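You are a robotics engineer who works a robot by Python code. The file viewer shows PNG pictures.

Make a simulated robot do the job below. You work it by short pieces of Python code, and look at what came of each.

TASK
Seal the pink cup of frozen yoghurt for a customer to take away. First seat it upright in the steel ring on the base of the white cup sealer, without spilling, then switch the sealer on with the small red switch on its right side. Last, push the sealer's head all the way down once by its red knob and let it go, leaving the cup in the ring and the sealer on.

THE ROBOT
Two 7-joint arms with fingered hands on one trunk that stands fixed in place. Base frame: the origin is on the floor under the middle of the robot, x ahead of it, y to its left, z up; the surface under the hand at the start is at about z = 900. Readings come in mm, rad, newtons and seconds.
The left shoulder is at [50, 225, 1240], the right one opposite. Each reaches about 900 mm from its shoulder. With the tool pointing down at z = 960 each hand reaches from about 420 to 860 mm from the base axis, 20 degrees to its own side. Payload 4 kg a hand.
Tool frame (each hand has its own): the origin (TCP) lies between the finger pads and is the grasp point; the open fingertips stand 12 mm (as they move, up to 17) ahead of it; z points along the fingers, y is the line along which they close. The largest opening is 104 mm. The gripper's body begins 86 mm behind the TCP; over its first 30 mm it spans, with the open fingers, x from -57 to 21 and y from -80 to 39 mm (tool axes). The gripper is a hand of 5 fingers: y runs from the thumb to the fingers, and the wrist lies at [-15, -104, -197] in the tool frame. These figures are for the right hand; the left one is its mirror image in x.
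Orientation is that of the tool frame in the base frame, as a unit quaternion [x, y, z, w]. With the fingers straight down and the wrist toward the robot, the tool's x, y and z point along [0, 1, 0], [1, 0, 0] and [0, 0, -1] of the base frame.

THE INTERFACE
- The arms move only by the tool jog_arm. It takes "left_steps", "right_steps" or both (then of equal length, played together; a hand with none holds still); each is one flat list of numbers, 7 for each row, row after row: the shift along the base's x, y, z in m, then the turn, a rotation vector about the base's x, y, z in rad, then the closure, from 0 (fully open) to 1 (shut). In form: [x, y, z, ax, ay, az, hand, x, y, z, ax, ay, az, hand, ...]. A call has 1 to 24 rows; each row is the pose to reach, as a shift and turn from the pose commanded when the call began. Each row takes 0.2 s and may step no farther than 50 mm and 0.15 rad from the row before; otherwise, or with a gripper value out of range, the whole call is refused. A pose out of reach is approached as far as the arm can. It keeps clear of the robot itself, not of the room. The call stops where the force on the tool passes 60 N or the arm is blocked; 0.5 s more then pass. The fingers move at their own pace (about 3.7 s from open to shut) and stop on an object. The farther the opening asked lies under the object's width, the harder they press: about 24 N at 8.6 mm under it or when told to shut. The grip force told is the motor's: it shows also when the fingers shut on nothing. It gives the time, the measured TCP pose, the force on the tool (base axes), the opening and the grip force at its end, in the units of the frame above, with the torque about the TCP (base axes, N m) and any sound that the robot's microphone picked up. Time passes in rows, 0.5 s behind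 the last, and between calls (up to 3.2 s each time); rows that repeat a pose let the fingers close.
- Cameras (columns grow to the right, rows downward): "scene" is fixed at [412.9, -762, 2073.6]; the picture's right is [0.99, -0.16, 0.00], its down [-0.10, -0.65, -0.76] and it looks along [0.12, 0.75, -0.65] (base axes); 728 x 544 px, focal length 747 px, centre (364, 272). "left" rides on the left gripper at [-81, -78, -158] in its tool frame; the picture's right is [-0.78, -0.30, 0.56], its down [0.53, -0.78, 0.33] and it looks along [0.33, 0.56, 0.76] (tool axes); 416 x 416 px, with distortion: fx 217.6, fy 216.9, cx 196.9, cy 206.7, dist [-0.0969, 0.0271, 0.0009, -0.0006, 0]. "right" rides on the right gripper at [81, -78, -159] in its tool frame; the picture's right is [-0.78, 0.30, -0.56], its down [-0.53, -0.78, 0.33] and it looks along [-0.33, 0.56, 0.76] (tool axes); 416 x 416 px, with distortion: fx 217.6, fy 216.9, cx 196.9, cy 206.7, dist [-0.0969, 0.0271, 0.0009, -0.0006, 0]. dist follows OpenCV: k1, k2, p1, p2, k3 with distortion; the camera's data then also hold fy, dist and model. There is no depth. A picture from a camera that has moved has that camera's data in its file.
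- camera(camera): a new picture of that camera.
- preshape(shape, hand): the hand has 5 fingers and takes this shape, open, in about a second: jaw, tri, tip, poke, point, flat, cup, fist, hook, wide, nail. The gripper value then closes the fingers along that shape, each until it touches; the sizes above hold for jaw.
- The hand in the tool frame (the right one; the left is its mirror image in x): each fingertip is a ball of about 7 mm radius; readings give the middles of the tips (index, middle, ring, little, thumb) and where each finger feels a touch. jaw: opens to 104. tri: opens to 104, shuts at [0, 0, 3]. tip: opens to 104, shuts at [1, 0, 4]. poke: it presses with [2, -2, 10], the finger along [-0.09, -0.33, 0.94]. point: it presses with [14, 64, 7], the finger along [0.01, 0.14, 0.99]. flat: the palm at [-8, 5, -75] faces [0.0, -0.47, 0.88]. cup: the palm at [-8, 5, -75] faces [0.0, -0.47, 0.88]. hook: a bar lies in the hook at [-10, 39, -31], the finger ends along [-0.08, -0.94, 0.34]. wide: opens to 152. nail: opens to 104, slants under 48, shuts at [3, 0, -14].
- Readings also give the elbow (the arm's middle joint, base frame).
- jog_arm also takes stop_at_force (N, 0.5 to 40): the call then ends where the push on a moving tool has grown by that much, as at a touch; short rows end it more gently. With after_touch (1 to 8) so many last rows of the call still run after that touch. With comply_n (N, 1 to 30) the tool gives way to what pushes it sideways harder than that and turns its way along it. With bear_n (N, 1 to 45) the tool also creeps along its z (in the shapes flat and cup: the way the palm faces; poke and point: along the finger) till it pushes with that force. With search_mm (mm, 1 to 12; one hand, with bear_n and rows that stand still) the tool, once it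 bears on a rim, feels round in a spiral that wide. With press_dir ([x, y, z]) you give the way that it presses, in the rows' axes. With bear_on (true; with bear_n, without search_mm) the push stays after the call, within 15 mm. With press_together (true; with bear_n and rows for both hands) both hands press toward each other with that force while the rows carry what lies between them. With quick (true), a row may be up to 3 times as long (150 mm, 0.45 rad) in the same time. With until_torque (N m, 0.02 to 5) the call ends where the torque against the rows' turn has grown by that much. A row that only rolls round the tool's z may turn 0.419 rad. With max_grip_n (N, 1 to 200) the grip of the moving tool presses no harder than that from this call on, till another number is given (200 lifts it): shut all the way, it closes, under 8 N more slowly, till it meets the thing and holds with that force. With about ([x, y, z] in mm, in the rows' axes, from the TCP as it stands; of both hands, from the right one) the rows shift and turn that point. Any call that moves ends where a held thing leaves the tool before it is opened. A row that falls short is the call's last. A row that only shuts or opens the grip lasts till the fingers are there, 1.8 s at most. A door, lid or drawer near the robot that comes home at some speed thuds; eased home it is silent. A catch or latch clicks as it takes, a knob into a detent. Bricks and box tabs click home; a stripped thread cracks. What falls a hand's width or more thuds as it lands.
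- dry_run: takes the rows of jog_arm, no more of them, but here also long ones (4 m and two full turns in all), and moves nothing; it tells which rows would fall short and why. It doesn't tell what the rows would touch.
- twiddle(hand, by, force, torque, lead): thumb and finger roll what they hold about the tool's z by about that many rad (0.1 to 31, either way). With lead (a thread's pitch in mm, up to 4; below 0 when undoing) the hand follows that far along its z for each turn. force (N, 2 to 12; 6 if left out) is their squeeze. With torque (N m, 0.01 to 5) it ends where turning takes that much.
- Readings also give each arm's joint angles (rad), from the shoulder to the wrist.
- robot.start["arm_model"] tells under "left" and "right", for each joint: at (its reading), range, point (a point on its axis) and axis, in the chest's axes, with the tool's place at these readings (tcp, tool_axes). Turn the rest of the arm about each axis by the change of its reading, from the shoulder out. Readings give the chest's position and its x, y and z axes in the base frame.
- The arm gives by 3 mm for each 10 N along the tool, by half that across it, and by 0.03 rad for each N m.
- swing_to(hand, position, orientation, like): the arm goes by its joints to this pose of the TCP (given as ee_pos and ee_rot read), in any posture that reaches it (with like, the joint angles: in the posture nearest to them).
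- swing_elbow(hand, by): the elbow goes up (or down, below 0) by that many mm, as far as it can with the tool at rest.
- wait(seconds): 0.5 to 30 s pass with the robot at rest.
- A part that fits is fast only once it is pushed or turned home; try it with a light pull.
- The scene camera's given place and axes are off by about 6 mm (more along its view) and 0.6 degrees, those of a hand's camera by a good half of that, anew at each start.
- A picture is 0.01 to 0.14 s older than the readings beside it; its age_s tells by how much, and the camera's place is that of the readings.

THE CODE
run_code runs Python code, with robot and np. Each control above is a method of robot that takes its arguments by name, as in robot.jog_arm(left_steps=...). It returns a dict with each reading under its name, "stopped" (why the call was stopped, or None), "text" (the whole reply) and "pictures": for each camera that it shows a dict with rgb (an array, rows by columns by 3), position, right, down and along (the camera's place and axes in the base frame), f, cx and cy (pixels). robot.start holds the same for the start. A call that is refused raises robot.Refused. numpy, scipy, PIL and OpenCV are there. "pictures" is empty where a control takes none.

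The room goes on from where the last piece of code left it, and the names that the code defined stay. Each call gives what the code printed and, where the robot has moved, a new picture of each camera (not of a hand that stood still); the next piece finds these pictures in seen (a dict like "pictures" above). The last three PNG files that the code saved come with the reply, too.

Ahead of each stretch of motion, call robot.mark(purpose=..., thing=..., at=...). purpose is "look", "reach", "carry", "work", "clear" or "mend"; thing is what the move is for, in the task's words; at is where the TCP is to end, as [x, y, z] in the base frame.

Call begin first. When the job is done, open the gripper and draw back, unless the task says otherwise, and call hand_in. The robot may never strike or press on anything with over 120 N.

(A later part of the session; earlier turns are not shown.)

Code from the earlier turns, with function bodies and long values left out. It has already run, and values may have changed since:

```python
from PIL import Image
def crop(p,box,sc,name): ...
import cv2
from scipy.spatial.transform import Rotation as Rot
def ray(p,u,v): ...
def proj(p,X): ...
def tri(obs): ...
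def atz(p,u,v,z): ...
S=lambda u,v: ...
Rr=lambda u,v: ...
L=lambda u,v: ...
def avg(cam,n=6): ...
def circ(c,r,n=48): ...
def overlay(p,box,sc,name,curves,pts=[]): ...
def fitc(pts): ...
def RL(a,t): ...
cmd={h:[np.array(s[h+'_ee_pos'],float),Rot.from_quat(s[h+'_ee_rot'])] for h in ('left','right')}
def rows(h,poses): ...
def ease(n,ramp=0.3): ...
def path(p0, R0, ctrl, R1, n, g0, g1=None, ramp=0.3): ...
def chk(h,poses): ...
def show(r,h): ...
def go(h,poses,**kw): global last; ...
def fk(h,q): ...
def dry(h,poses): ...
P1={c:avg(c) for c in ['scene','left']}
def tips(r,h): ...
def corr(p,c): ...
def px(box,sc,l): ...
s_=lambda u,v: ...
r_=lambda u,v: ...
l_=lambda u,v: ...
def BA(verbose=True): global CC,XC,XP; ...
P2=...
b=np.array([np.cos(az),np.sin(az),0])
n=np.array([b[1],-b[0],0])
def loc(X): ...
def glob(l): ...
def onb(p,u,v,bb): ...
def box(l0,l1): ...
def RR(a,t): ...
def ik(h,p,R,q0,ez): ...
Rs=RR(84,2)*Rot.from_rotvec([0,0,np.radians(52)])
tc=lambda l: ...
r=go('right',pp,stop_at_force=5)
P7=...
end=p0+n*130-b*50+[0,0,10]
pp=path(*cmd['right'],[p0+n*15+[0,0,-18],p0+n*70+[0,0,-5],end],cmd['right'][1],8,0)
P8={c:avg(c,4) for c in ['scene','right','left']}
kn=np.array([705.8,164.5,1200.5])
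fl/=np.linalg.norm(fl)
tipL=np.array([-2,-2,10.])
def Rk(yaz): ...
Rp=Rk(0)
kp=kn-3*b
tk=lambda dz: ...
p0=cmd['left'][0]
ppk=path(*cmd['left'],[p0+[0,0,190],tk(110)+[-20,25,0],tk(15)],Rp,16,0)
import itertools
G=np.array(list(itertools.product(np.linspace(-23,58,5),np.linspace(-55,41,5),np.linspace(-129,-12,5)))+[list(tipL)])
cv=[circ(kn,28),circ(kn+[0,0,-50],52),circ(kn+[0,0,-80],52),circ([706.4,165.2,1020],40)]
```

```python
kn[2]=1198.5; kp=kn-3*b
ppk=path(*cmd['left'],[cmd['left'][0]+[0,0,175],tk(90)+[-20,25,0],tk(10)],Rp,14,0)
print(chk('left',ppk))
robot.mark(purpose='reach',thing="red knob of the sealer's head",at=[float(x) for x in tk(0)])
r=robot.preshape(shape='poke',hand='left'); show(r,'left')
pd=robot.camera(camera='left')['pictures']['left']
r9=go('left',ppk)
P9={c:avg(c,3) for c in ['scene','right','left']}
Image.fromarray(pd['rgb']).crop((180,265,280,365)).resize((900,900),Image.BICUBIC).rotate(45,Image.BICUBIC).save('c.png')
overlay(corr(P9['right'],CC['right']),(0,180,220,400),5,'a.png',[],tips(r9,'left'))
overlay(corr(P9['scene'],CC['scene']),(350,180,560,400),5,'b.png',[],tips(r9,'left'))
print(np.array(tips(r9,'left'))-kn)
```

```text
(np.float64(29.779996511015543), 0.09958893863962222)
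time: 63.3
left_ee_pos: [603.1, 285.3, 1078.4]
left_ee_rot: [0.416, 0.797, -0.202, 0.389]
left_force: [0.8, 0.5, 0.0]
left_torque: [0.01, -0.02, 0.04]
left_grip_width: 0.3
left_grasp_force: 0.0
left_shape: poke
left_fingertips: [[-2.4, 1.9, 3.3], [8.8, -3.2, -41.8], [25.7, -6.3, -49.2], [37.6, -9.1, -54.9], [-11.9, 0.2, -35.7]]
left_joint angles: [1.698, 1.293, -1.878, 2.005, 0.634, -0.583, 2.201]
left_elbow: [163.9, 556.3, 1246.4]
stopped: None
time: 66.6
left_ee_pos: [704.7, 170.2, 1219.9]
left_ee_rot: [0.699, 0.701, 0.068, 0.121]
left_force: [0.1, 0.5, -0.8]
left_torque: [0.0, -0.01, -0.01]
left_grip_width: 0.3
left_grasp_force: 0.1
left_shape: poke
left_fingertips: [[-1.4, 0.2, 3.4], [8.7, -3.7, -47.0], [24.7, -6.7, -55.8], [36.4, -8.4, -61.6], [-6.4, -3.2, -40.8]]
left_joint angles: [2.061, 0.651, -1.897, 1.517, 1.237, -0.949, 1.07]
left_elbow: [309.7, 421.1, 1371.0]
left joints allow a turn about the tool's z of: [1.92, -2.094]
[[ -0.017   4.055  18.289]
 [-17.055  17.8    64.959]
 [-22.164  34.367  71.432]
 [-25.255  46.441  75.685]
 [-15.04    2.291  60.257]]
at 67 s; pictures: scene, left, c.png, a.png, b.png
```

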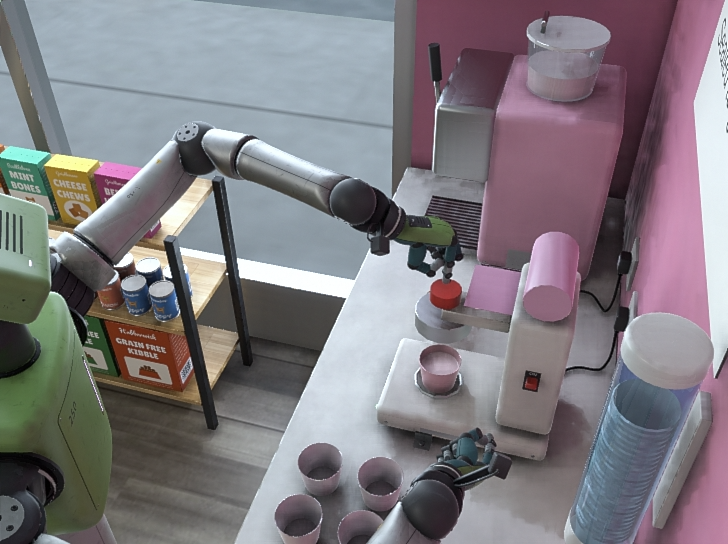

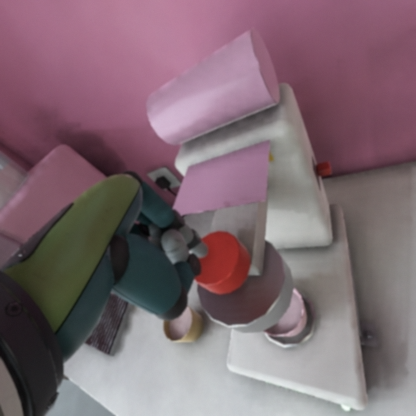

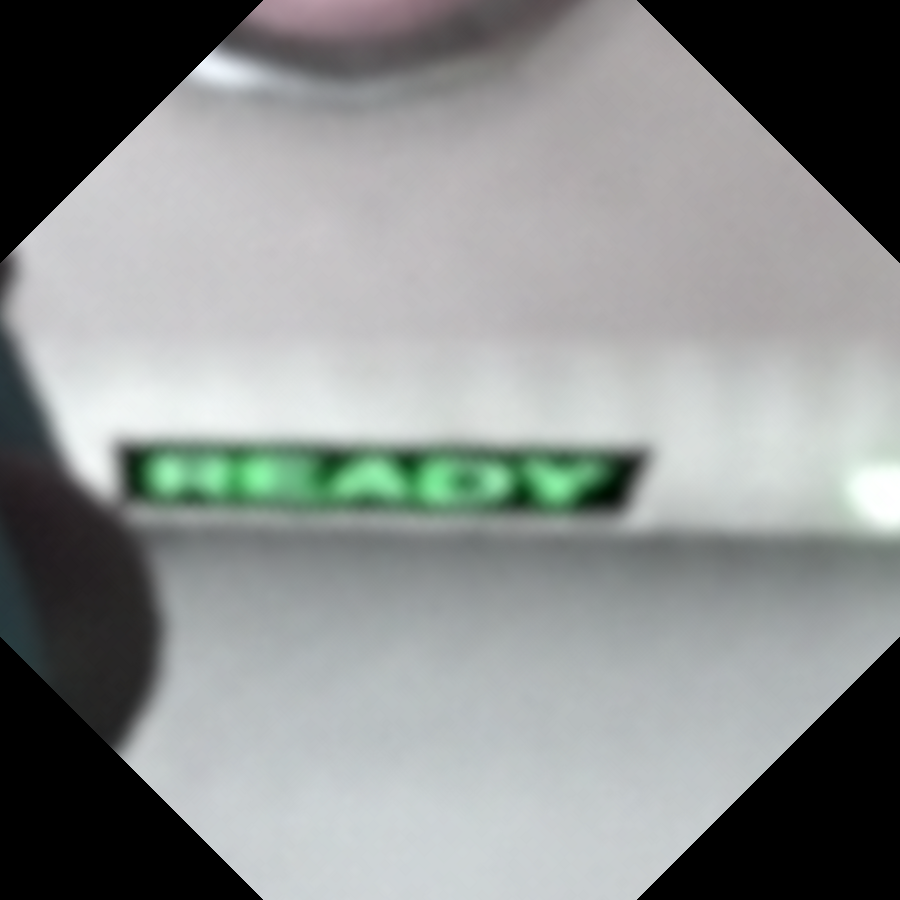

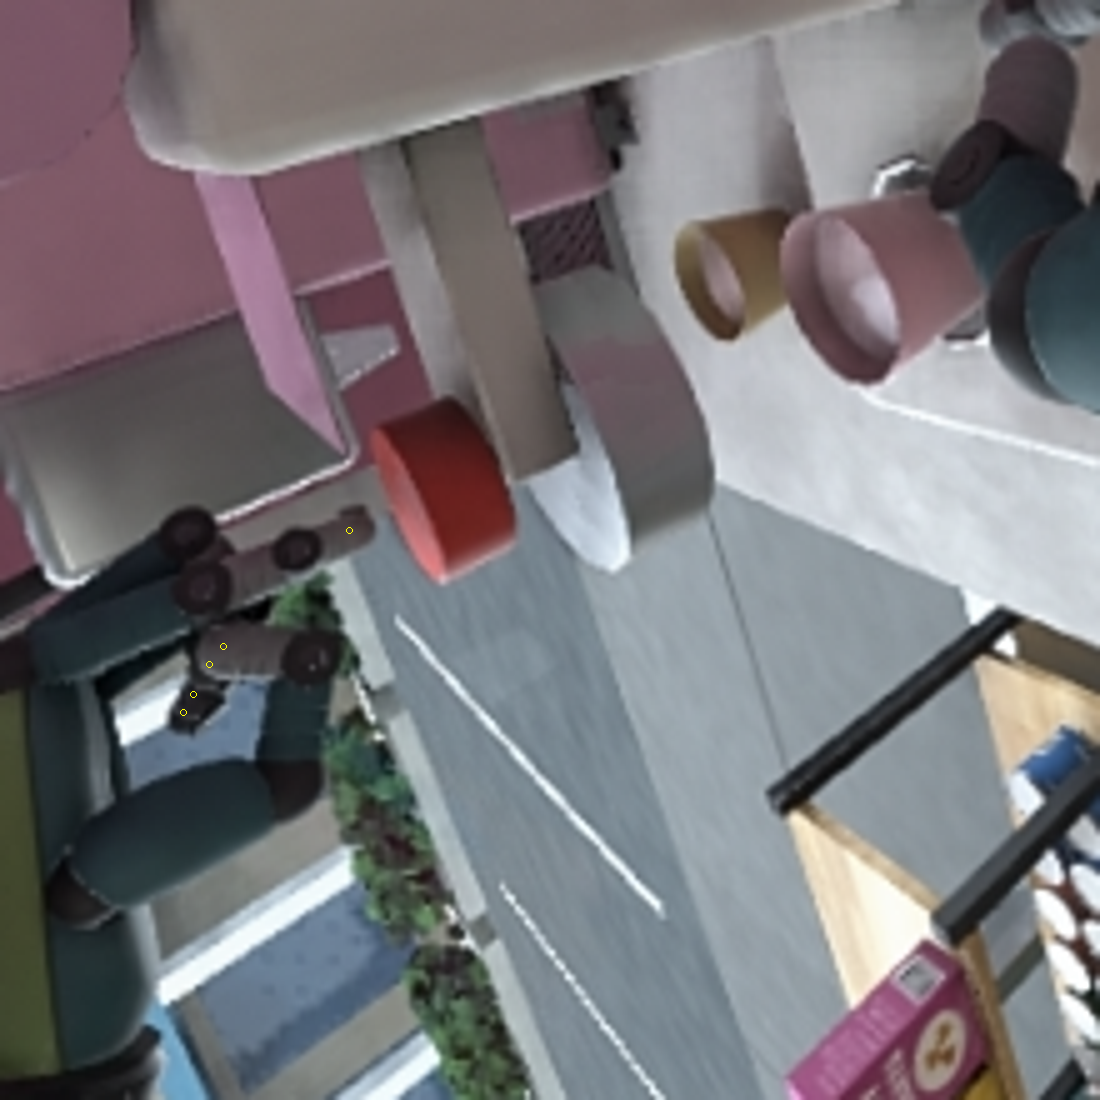

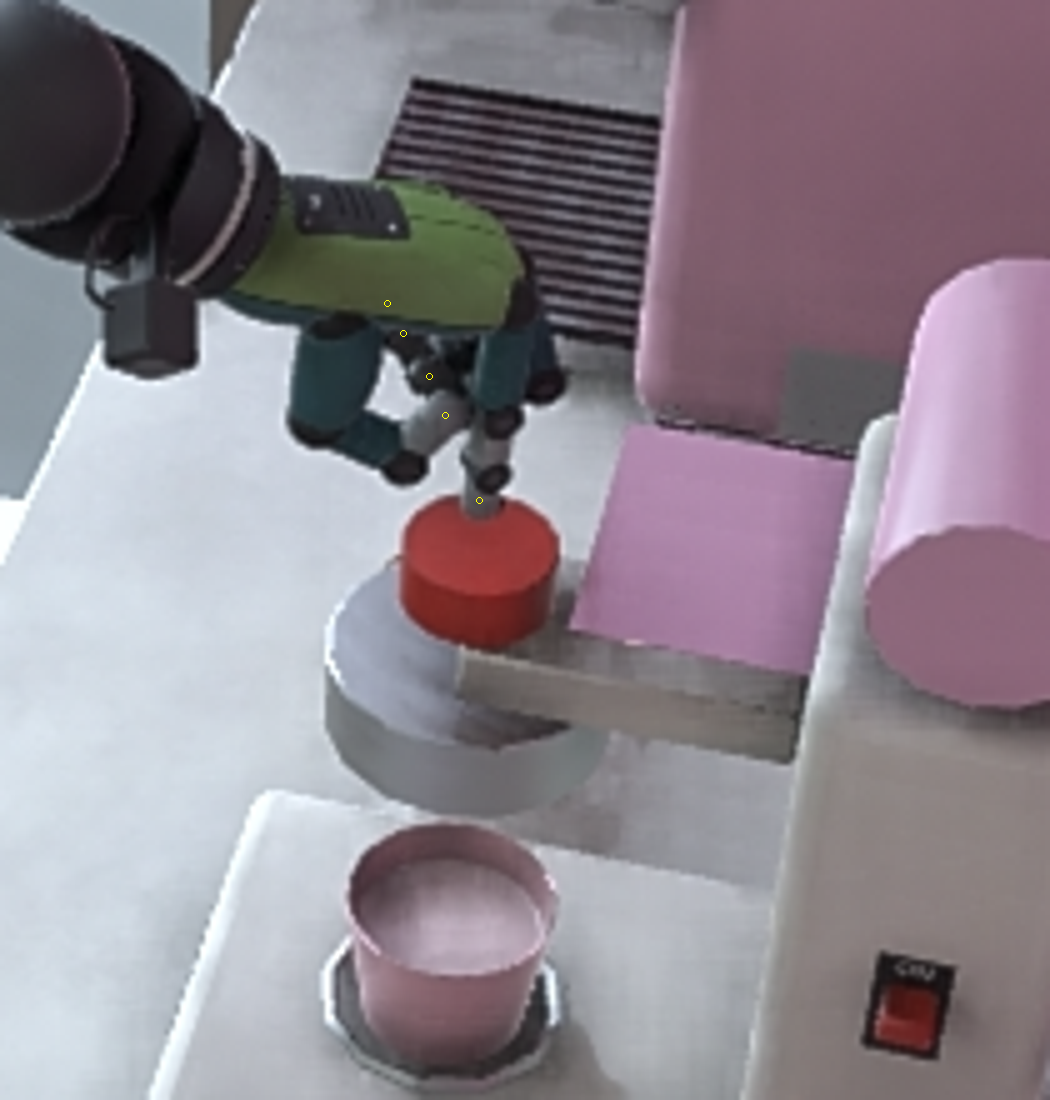

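```python
off=np.array([-1,-2,0])
robot.mark(purpose='work',thing="red knob of the sealer's head",at=[float(x) for x in tk(-97)+off])
pp=[(tk(z)+off*min(1,(10-z)/8),Rp,0) for z in np.linspace(6,-80,19)]
ra=go('left',pp,stop_at_force=30)
tip=tips(ra,'left')[0]-kn; print('tip',tip)
if not ra['stopped'] and np.hypot(*tip[:2])<12 and ra['left_force'][2]<28:
    pp=[(tk(z)+off,Rp,0) for z in np.linspace(-83,-120,16)]
    rb=go('left',pp,stop_at_force=12)
    print('tip',tips(rb,'left')[0]-kn)
P10={c:avg(c,1) for c in ['scene','right']}
overlay(corr(P10['right'],CC['right']),(20,160,240,380),5,'a.png',[],tips(last,'left'))
overlay(corr(P10['scene'],CC['scene']),(350,200,560,420),5,'b.png',[],tips(last,'left'))
```

```text
stopped: None
time: 70.9
left_ee_pos: [701.1, 167.1, 1133.8]
left_ee_rot: [0.7, 0.7, 0.069, 0.126]
left_force: [1.5, 0.0, 8.1]
left_torque: [-0.07, -0.08, -0.01]
left_grip_width: 0.3
left_grasp_force: 0.1
left_shape: poke
left_fingertips: [[-1.9, 0.1, 3.5], [8.7, -3.7, -47.0], [24.7, -6.7, -55.8], [36.4, -8.4, -61.6], [-6.4, -3.2, -40.8]]
left_touch: [[-3.6, 3.7, 10.4], -, -, -, -]
left_joint angles: [1.932, 0.681, -1.937, 1.606, 1.019, -0.874, 1.25]
left_elbow: [315.6, 432.0, 1335.8]
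left joints allow a turn about the tool's z of: [0.524, -2.269]
tip [ -3.67    0.428 -67.877]
stopped: stopped in row 14 (left hand): the force on the tool changed by as much as was asked; the commanded pose now lies on the row's line, as far along as the tool got
time: 74.1
left_ee_pos: [701.5, 166.6, 1117.2]
left_ee_rot: [0.698, 0.7, 0.072, 0.132]
left_force: [-0.4, 1.4, 10.3]
left_torque: [0.0, -0.07, -0.02]
left_grip_width: 0.3
left_grasp_force: 0.0
left_shape: poke
left_fingertips: [[-1.9, 0.1, 3.5], [8.7, -3.7, -47.0], [24.7, -6.7, -55.8], [36.4, -8.4, -61.6], [-6.4, -3.2, -40.8]]
left_touch: [[-4.4, 3.7, 11.0], -, -, -, -]
left_joint angles: [1.902, 0.686, -1.944, 1.618, 0.958, -0.855, 1.3]
left_elbow: [318.7, 431.8, 1325.5]
left joints allow a turn about the tool's z of: [0.524, -2.443]
stopped in row 14 (left hand): the force on the tool changed by as much as was asked; the commanded pose now lies on the row's line, as far along as the tool got
tip [ -3.223  -0.084 -84.453]
at 74 s; pictures: scene, left, a.png, b.png
```

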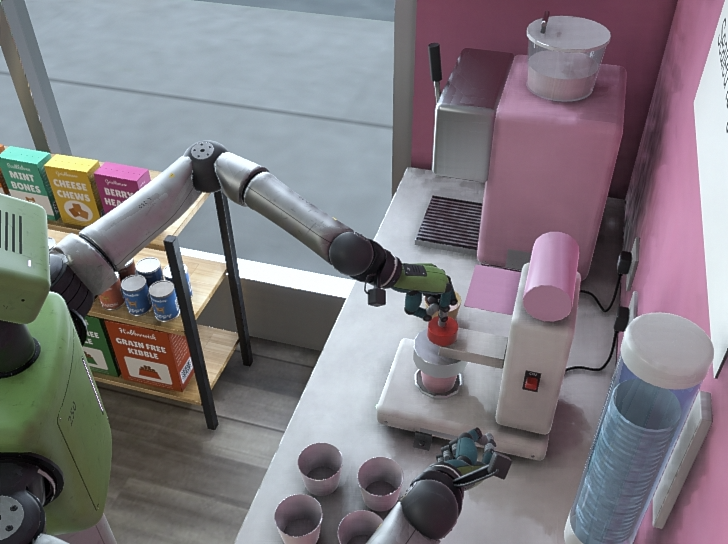

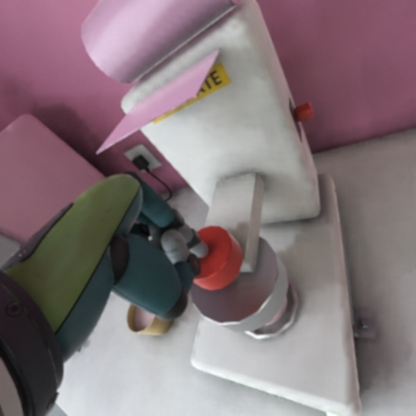

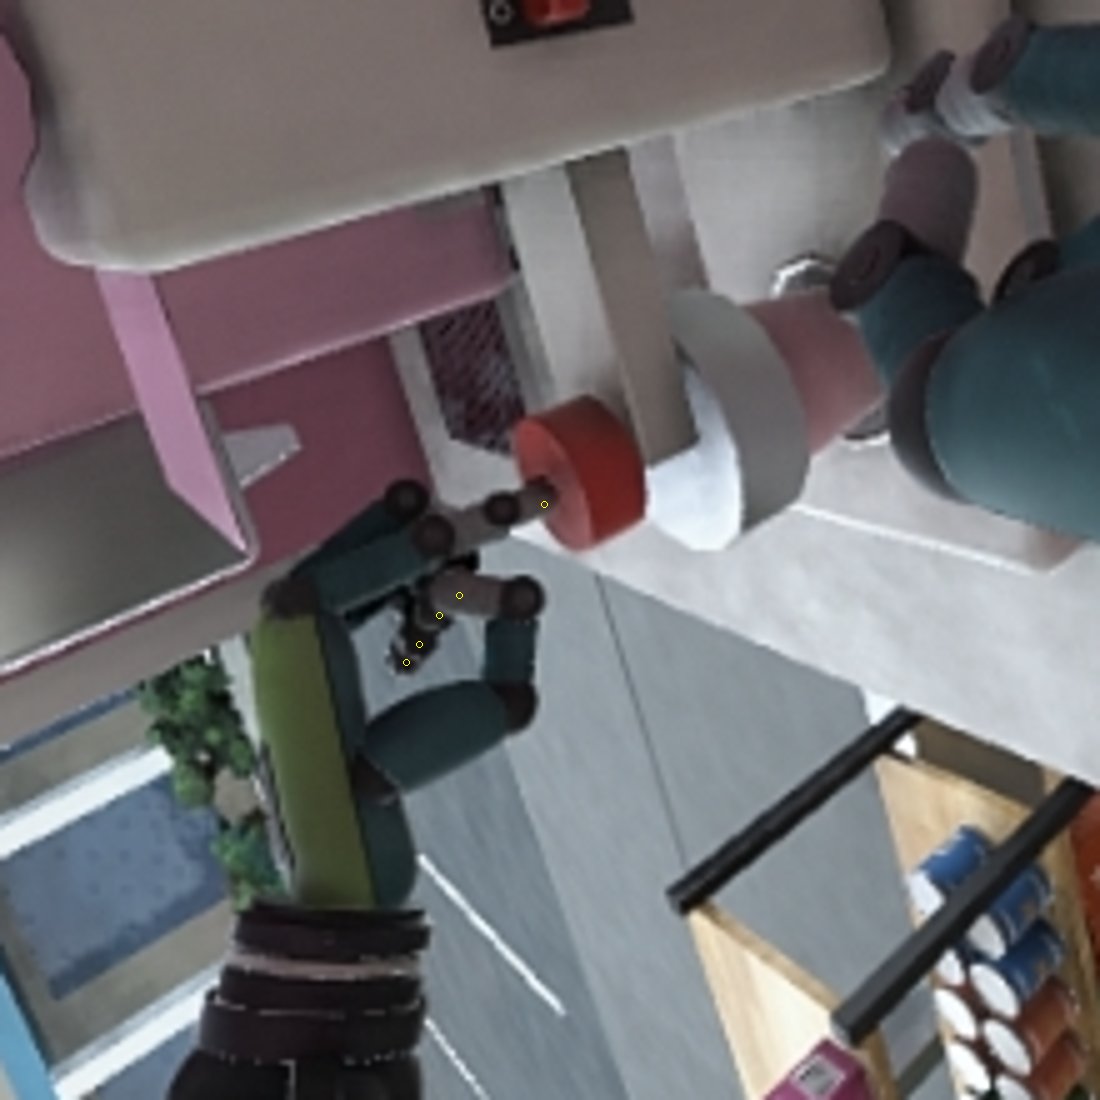

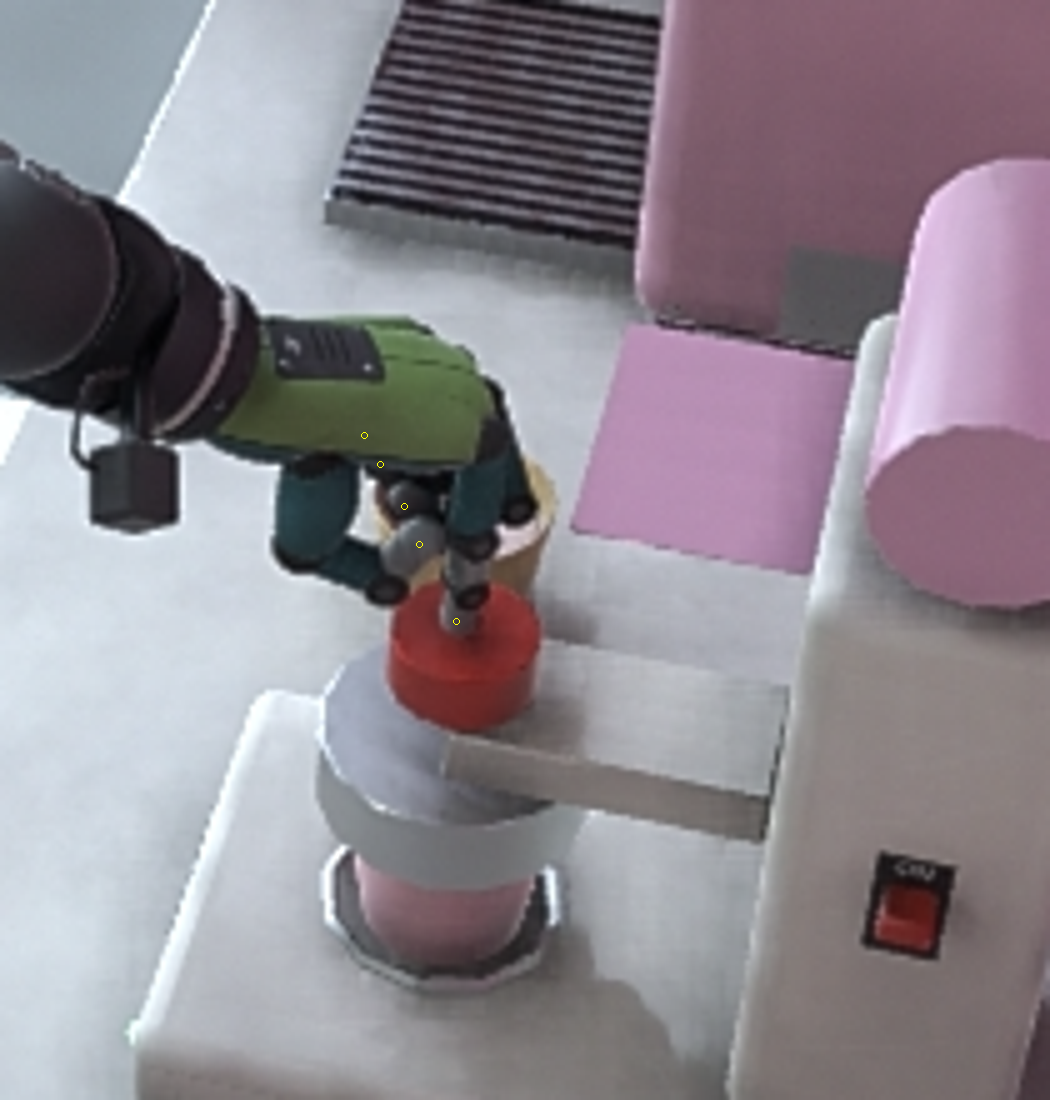

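```python
Q={c:avg(c,3) for c in ['scene','right','left']}
def redmask(p,box):
    a=p['rgb'].astype(float); m=(a[...,0]>1.7*a[...,1])&(a[...,0]>1.7*a[...,2])&(a[...,0]>50); M=np.zeros_like(m); M[box[1]:box[3],box[0]:box[2]]=m[box[1]:box[3],box[0]:box[2]]; return M
k0=np.array([705.8,164.5,0])
for nm,pp_,d in (('a.png',P9['right'],0),('b.png',Q['right'],92)):
    cv=[circ(k0+[0,0,1199-d],28),circ(k0+[0,0,1148-d],52),circ(k0+[0,0,1116-d],52),circ([706.4,165.2,1020],40)]
    overlay(corr(pp_,CC['right']),(65,200,205,310),8,nm,cv)
print(robot.dry_run(left_steps=[0,0,0,0,0,0,0])['text'])
crop(Q['left'],(170,260,400,416),5,'c.png')
```

```text
every row is in reach
left fingertips at the last pose, as now bent (base frame): [[703.0, 165.0, 1108.0], [685.0, 180.0, 1154.0], [681.0, 196.0, 1160.0], [677.0, 209.0, 1165.0], [688.0, 164.0, 1150.0]]
at 74 s; pictures: scene, a.png, b.png, c.png
```

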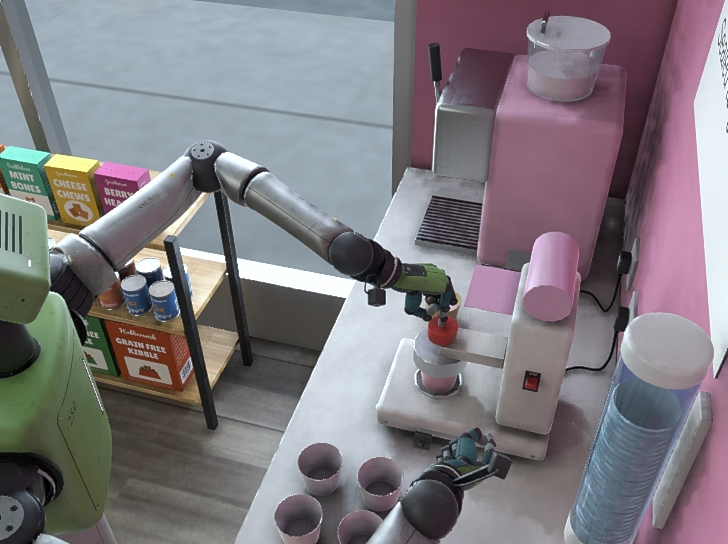

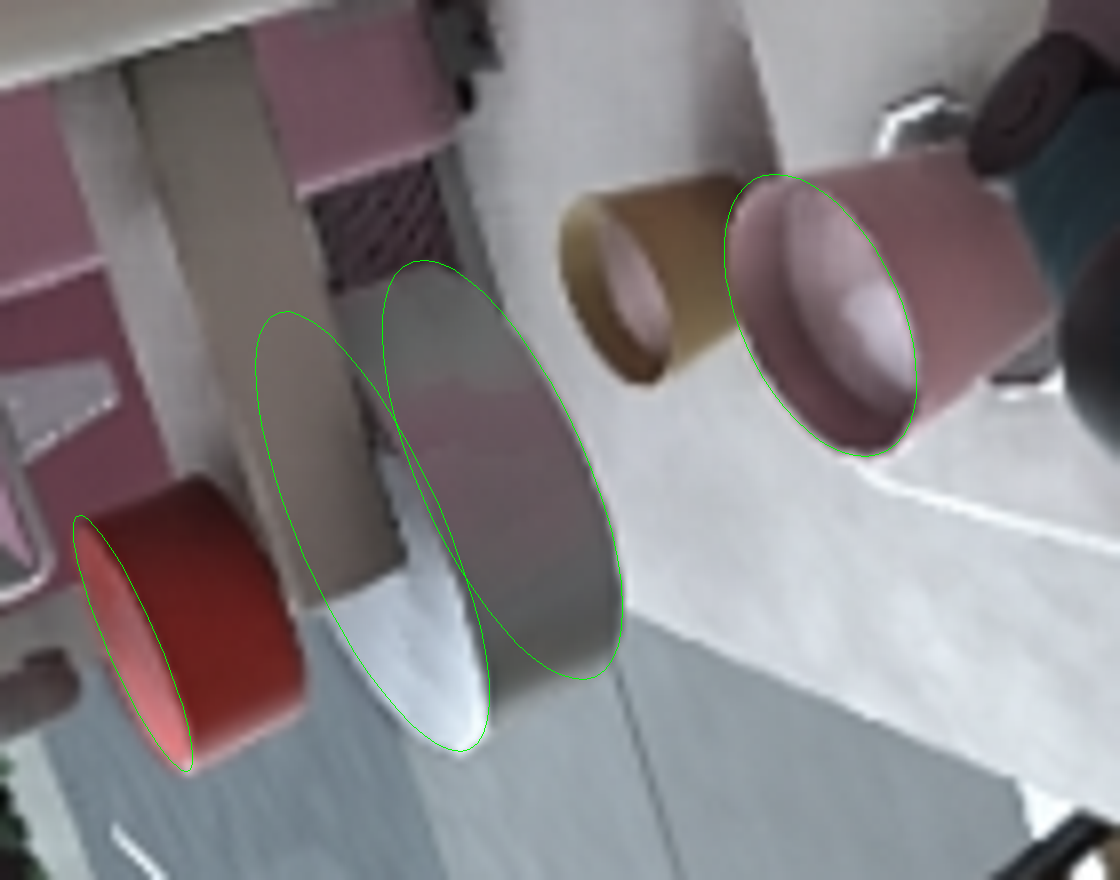

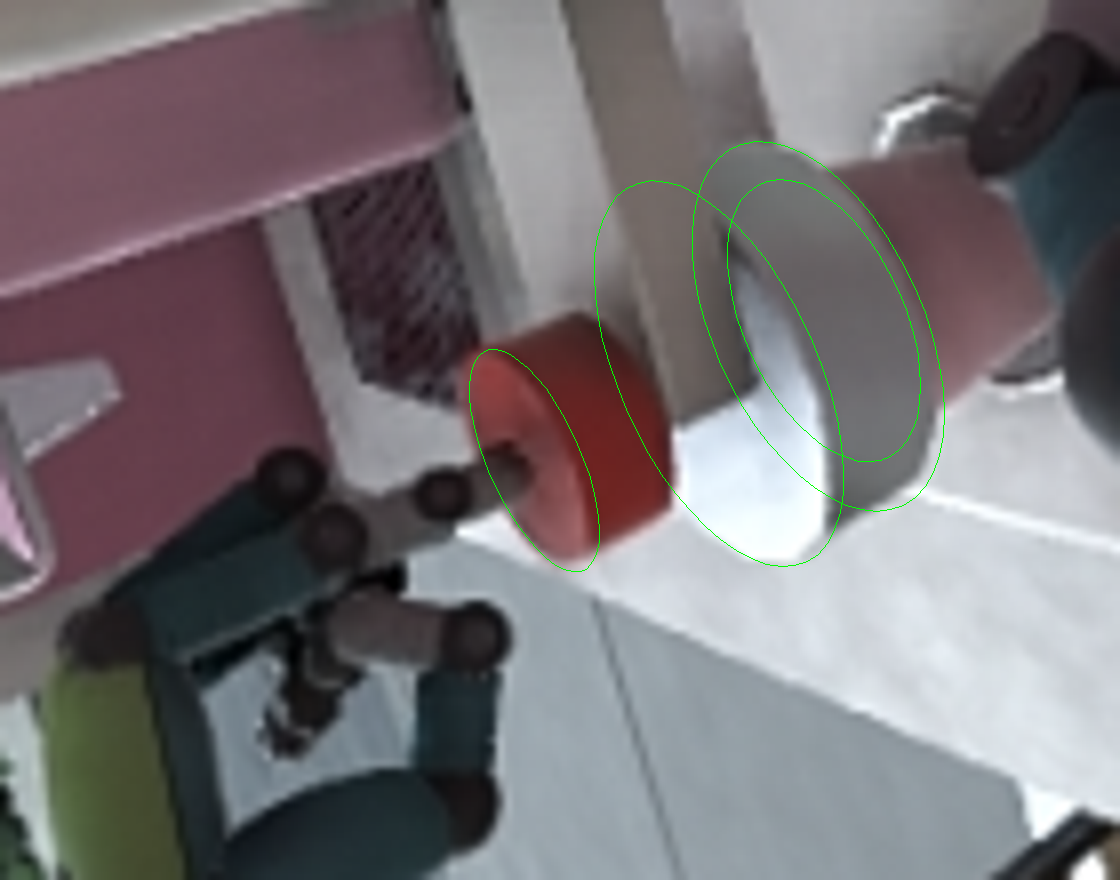

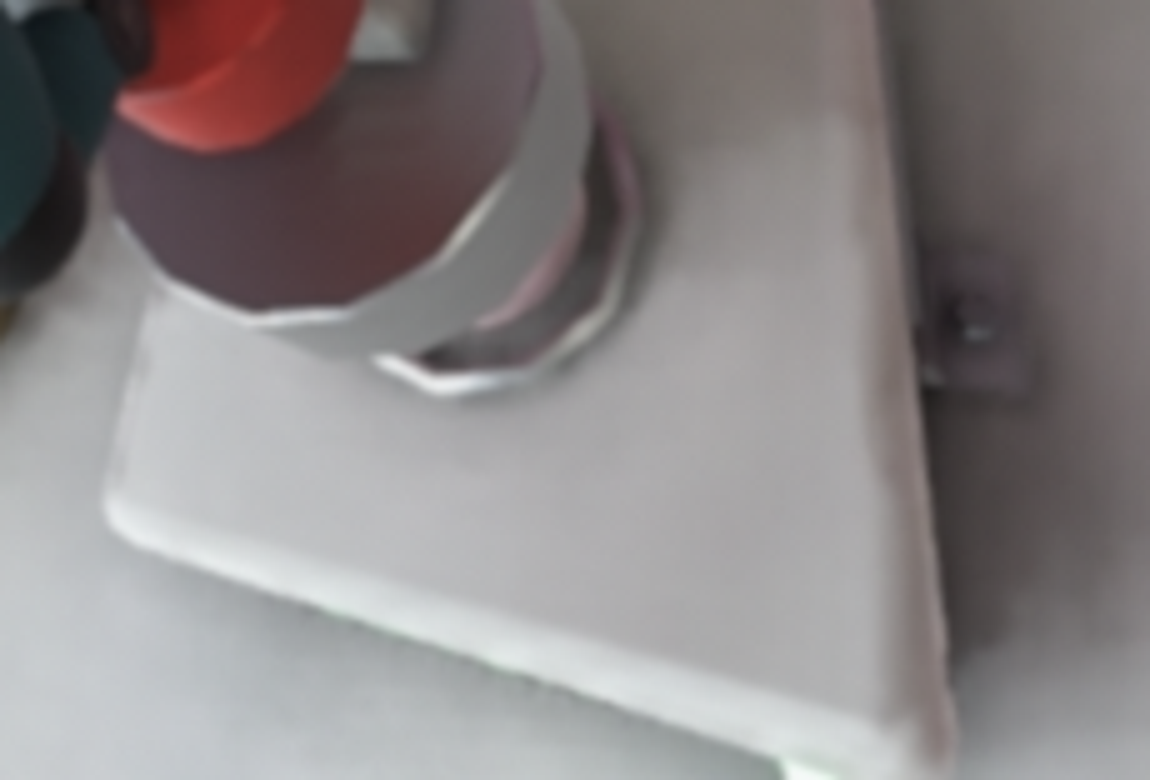

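```python
cmd['left']=[tk(-97.5)+off,Rp]
top=tk(8)+off; end=top-135*b+[0,0,35]
robot.mark(purpose='clear',thing="red knob of the sealer's head",at=[float(x) for x in end])
pp=[(tk(z)+off,Rp,0) for z in (-93,-84,-72,-58,-44,-30,-17,-5,8)]
C=np.array([top,top+[0,0,35],end])
for u in (0.2,0.38,0.54,0.68,0.8,0.9,0.97,1): pp.append(((1-u)**2*C[0]+2*u*(1-u)*C[1]+u*u*C[2],Rp,0))
print(chk('left',pp))
r11=go('left',pp)
P11={c:avg(c,4) for c in ['scene','right','left']}
crop(P11['right'],(60,130,230,310),6,'a.png')
crop(P11['scene'],(360,250,580,440),5,'b.png')
crop(P11['left'],(170,110,390,350),5,'c.png')
```

```text
(np.float64(24.075265979839063), 0.0)
stopped: None
time: 78.0
left_ee_pos: [580.9, 228.1, 1252.7]
left_ee_rot: [0.7, 0.701, 0.069, 0.122]
left_force: [-0.4, -1.1, -1.2]
left_torque: [0.01, 0.02, 0.0]
left_grip_width: 0.3
left_grasp_force: 0.1
left_shape: poke
left_fingertips: [[-3.0, 0.3, 3.2], [8.7, -3.7, -47.0], [24.7, -6.7, -55.8], [36.4, -8.4, -61.6], [-6.4, -3.2, -40.8]]
left_joint angles: [2.231, 0.991, -1.859, 1.948, 1.258, -1.119, 1.091]
left_elbow: [217.6, 503.9, 1361.0]
left joints allow a turn about the tool's z of: [3.491, -2.618]
at 78 s; pictures: scene, left, a.png, b.png, c.png
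```

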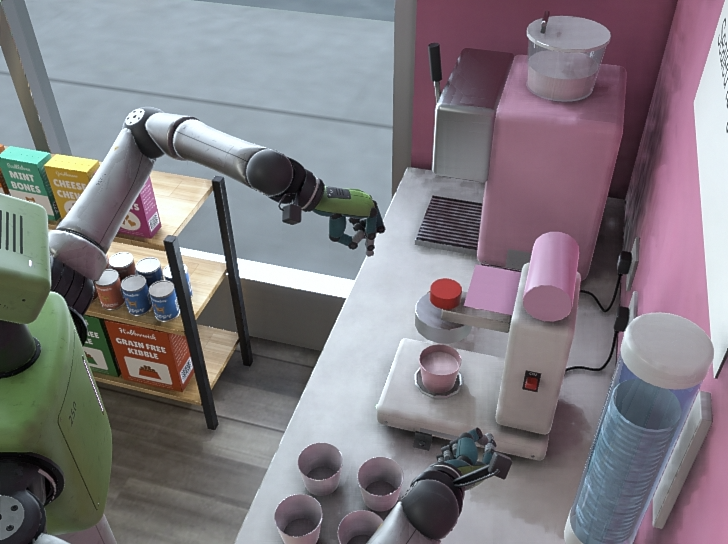

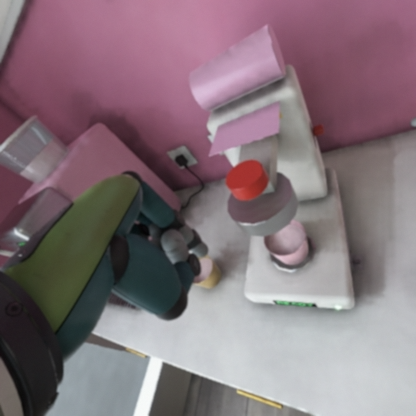

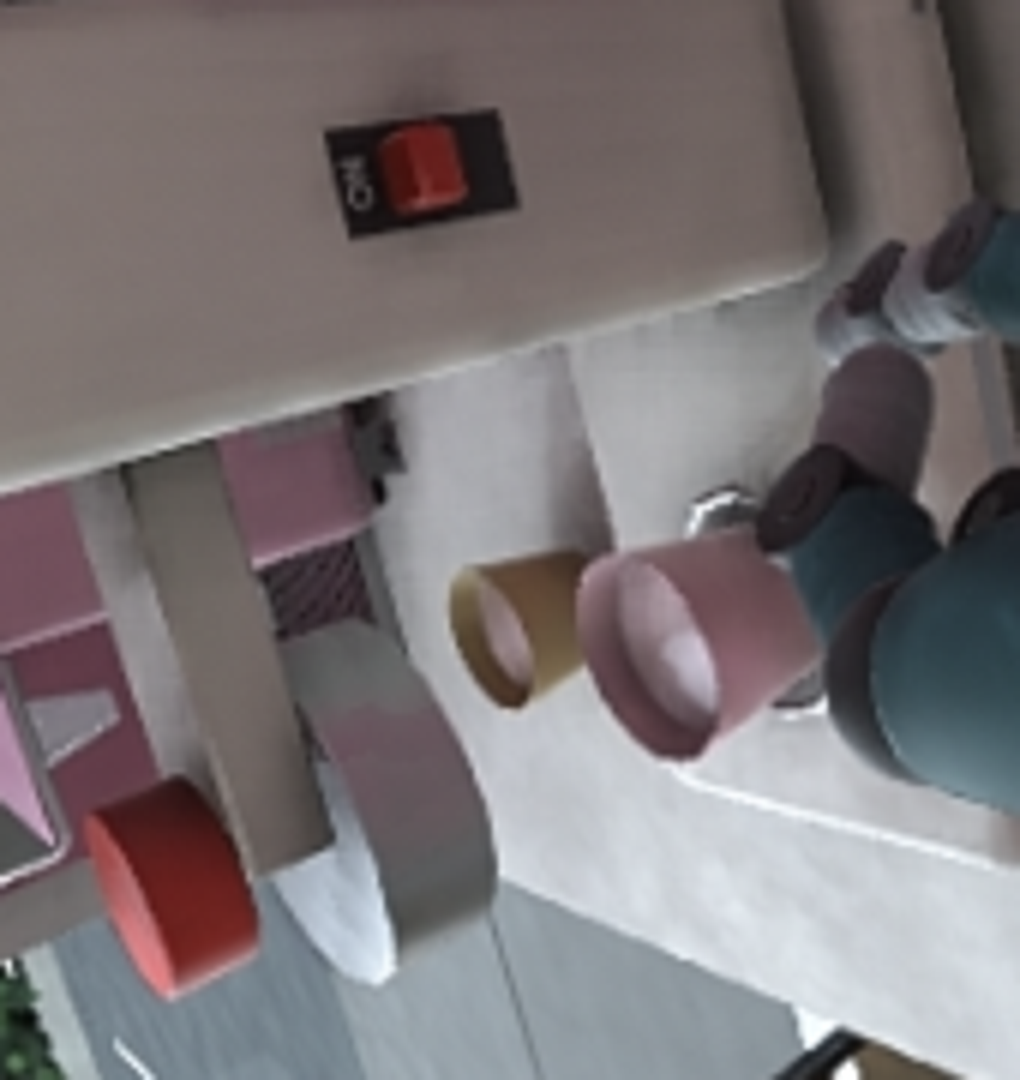

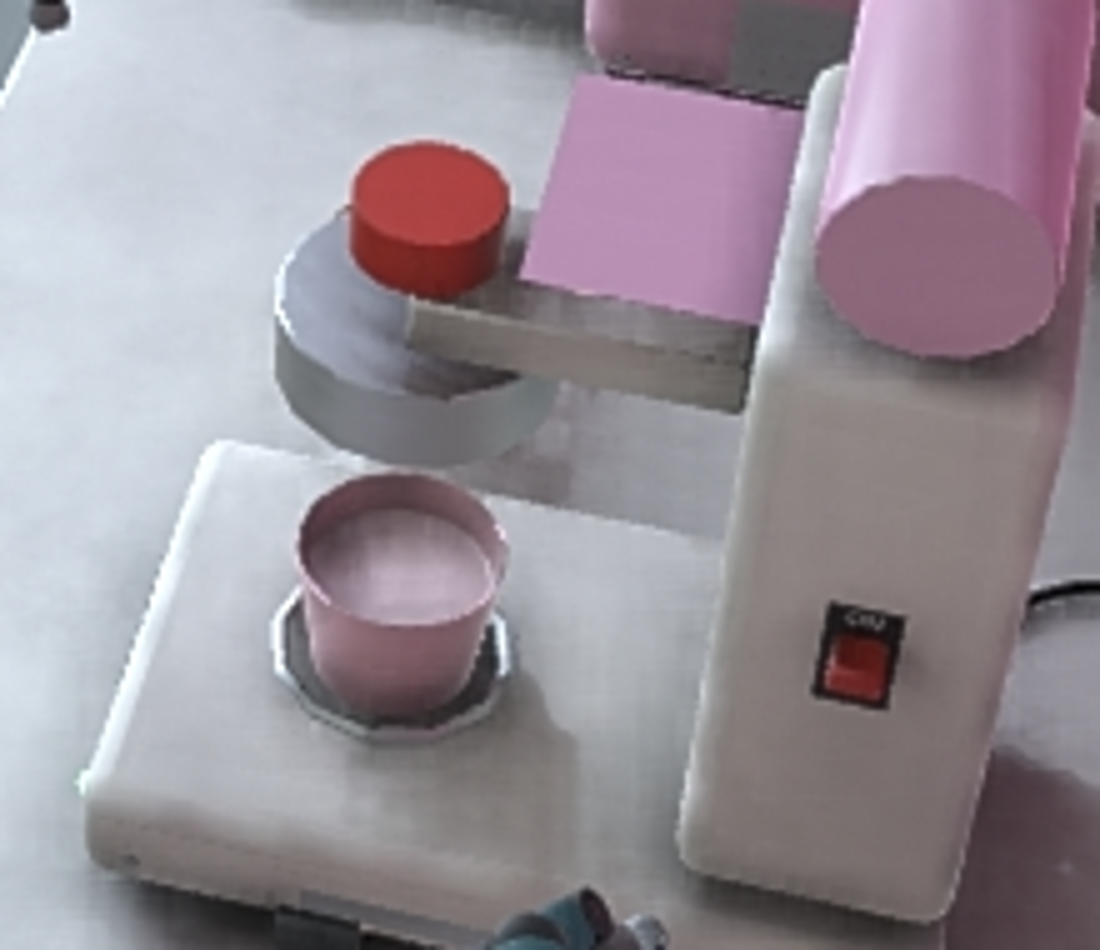

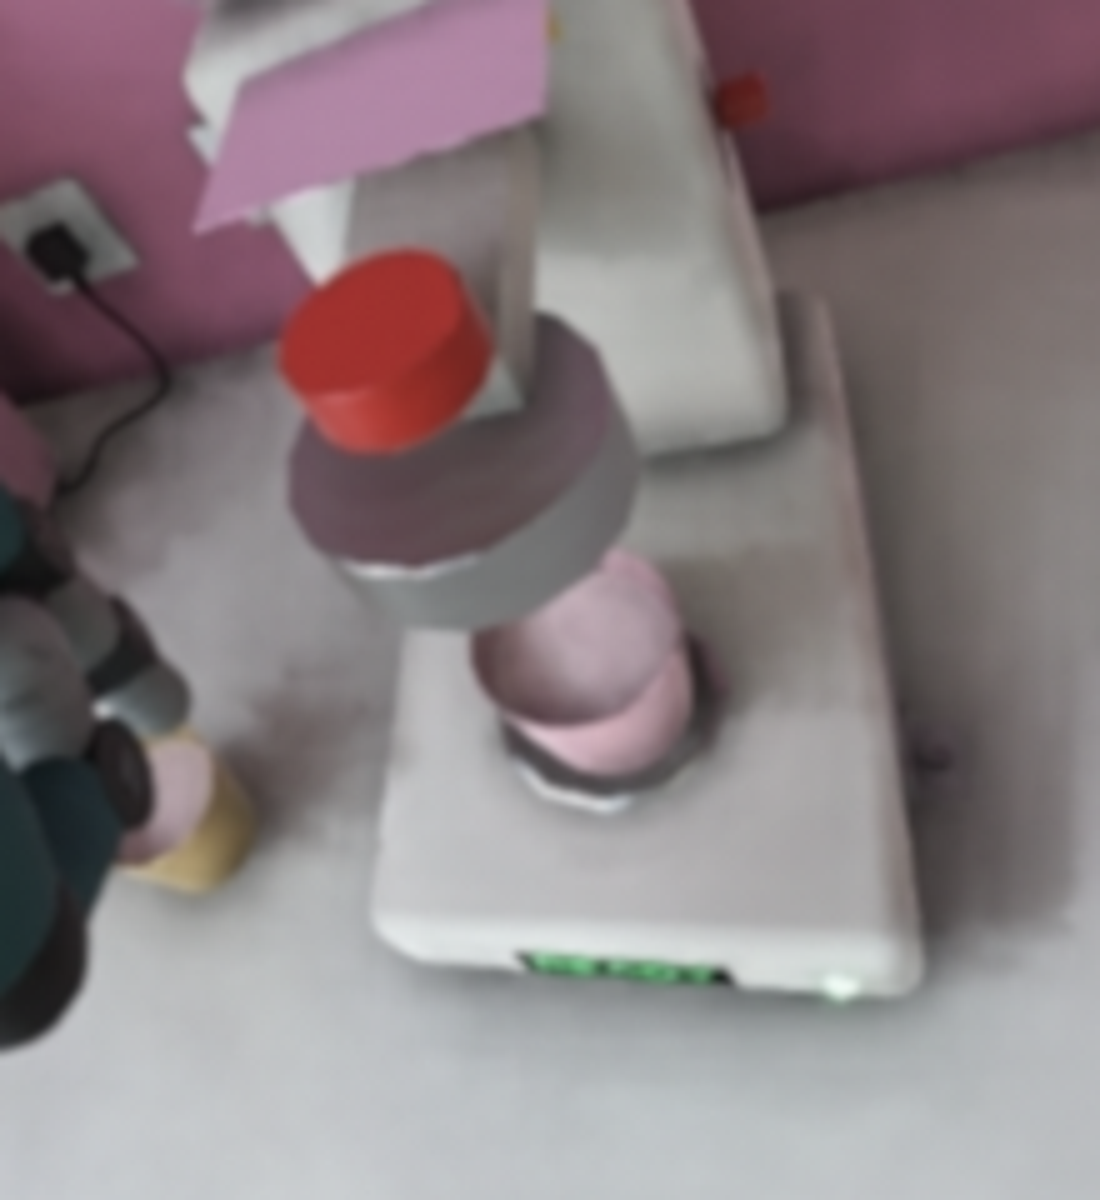

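```python
L12=avg('left',10)
W1=corr(P1['left'],CC['left']); W2=corr(P2['left'],CC['left']); Wd=corr(P8['left'],CC['left'])
dTL=tri([(W1,130+704/7,160+272/7),(W2,100+632/5,130+176/5),(Wd,185+19.2,270+17.8)]); dTR=tri([(W1,130+985/7,160+512/7),(W2,100+880/5,130+374/5),(Wd,185+61.2,270+60.5)])
dBL=tri([(W1,130+667/7,160+338/7),(W2,100+600/5,130+242/5),(Wd,185+15.0,270+23.5)])
print(dTL,dTR,dBL)
def rect(p,w=900,h=260):
    W=corr(p,CC['left']); u,v=np.meshgrid(np.linspace(-.15,1.15,w),np.linspace(-.8,1.8,h))
    X=dTL[0]+u.reshape(-1,1)*(dTR[0]-dTL[0])+v.reshape(-1,1)*np.array([0,0,dBL[0][2]-dTL[0][2]])
    uv=(proj(W,X)-.5).astype(np.float32); return cv2.remap(p['rgb'],uv[:,0].reshape(h,w),uv[:,1].reshape(h,w),cv2.INTER_CUBIC)
Image.fromarray(np.vstack([rect(P7['left']),rect(pd),rect(P11['left']),rect(L12)])).save('a.png')
ims=[]
for p in (P9['left'],Q['left']):
    W=corr(p,CC['left']); a_,b_=proj(W,[dTL[0],dTR[0]]); t=(b_-a_); nn=np.array([-t[1],t[0]])/np.linalg.norm(t)
    u,v=np.meshgrid(np.linspace(-.15,1.15,900),np.linspace(-8,8,160)); uv=(a_+u[...,None]*t+v[...,None]*nn-.5).astype(np.float32)
    im=cv2.remap(p['rgb'],uv[...,0],uv[...,1],cv2.INTER_CUBIC); g=im[...,1].astype(float)-(im[...,0].astype(float)+im[...,2])/2
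    ims+= [im,np.repeat(np.clip(g*10,0,255).astype(np.uint8)[...,None],3,2)]
Image.fromarray(np.vstack(ims)).save('b.png')
A=P9['right']['rgb']; B=avg('right',4)['rgb']
Image.fromarray(np.hstack([A[205:270,140:210],B[205:270,140:210]])).resize((1260,585),Image.BICUBIC).save('c.png')
```

```text
(array([633.82 , 245.363, 945.678]), array([0.691, 0.931, 0.257])) (array([599.226, 173.8  , 945.653]), array([0.789, 1.053, 0.281])) (array([633.199, 245.133, 922.479]), array([0.657, 1.313, 0.676]))
at 78 s; pictures: a.png, b.png, c.png
```

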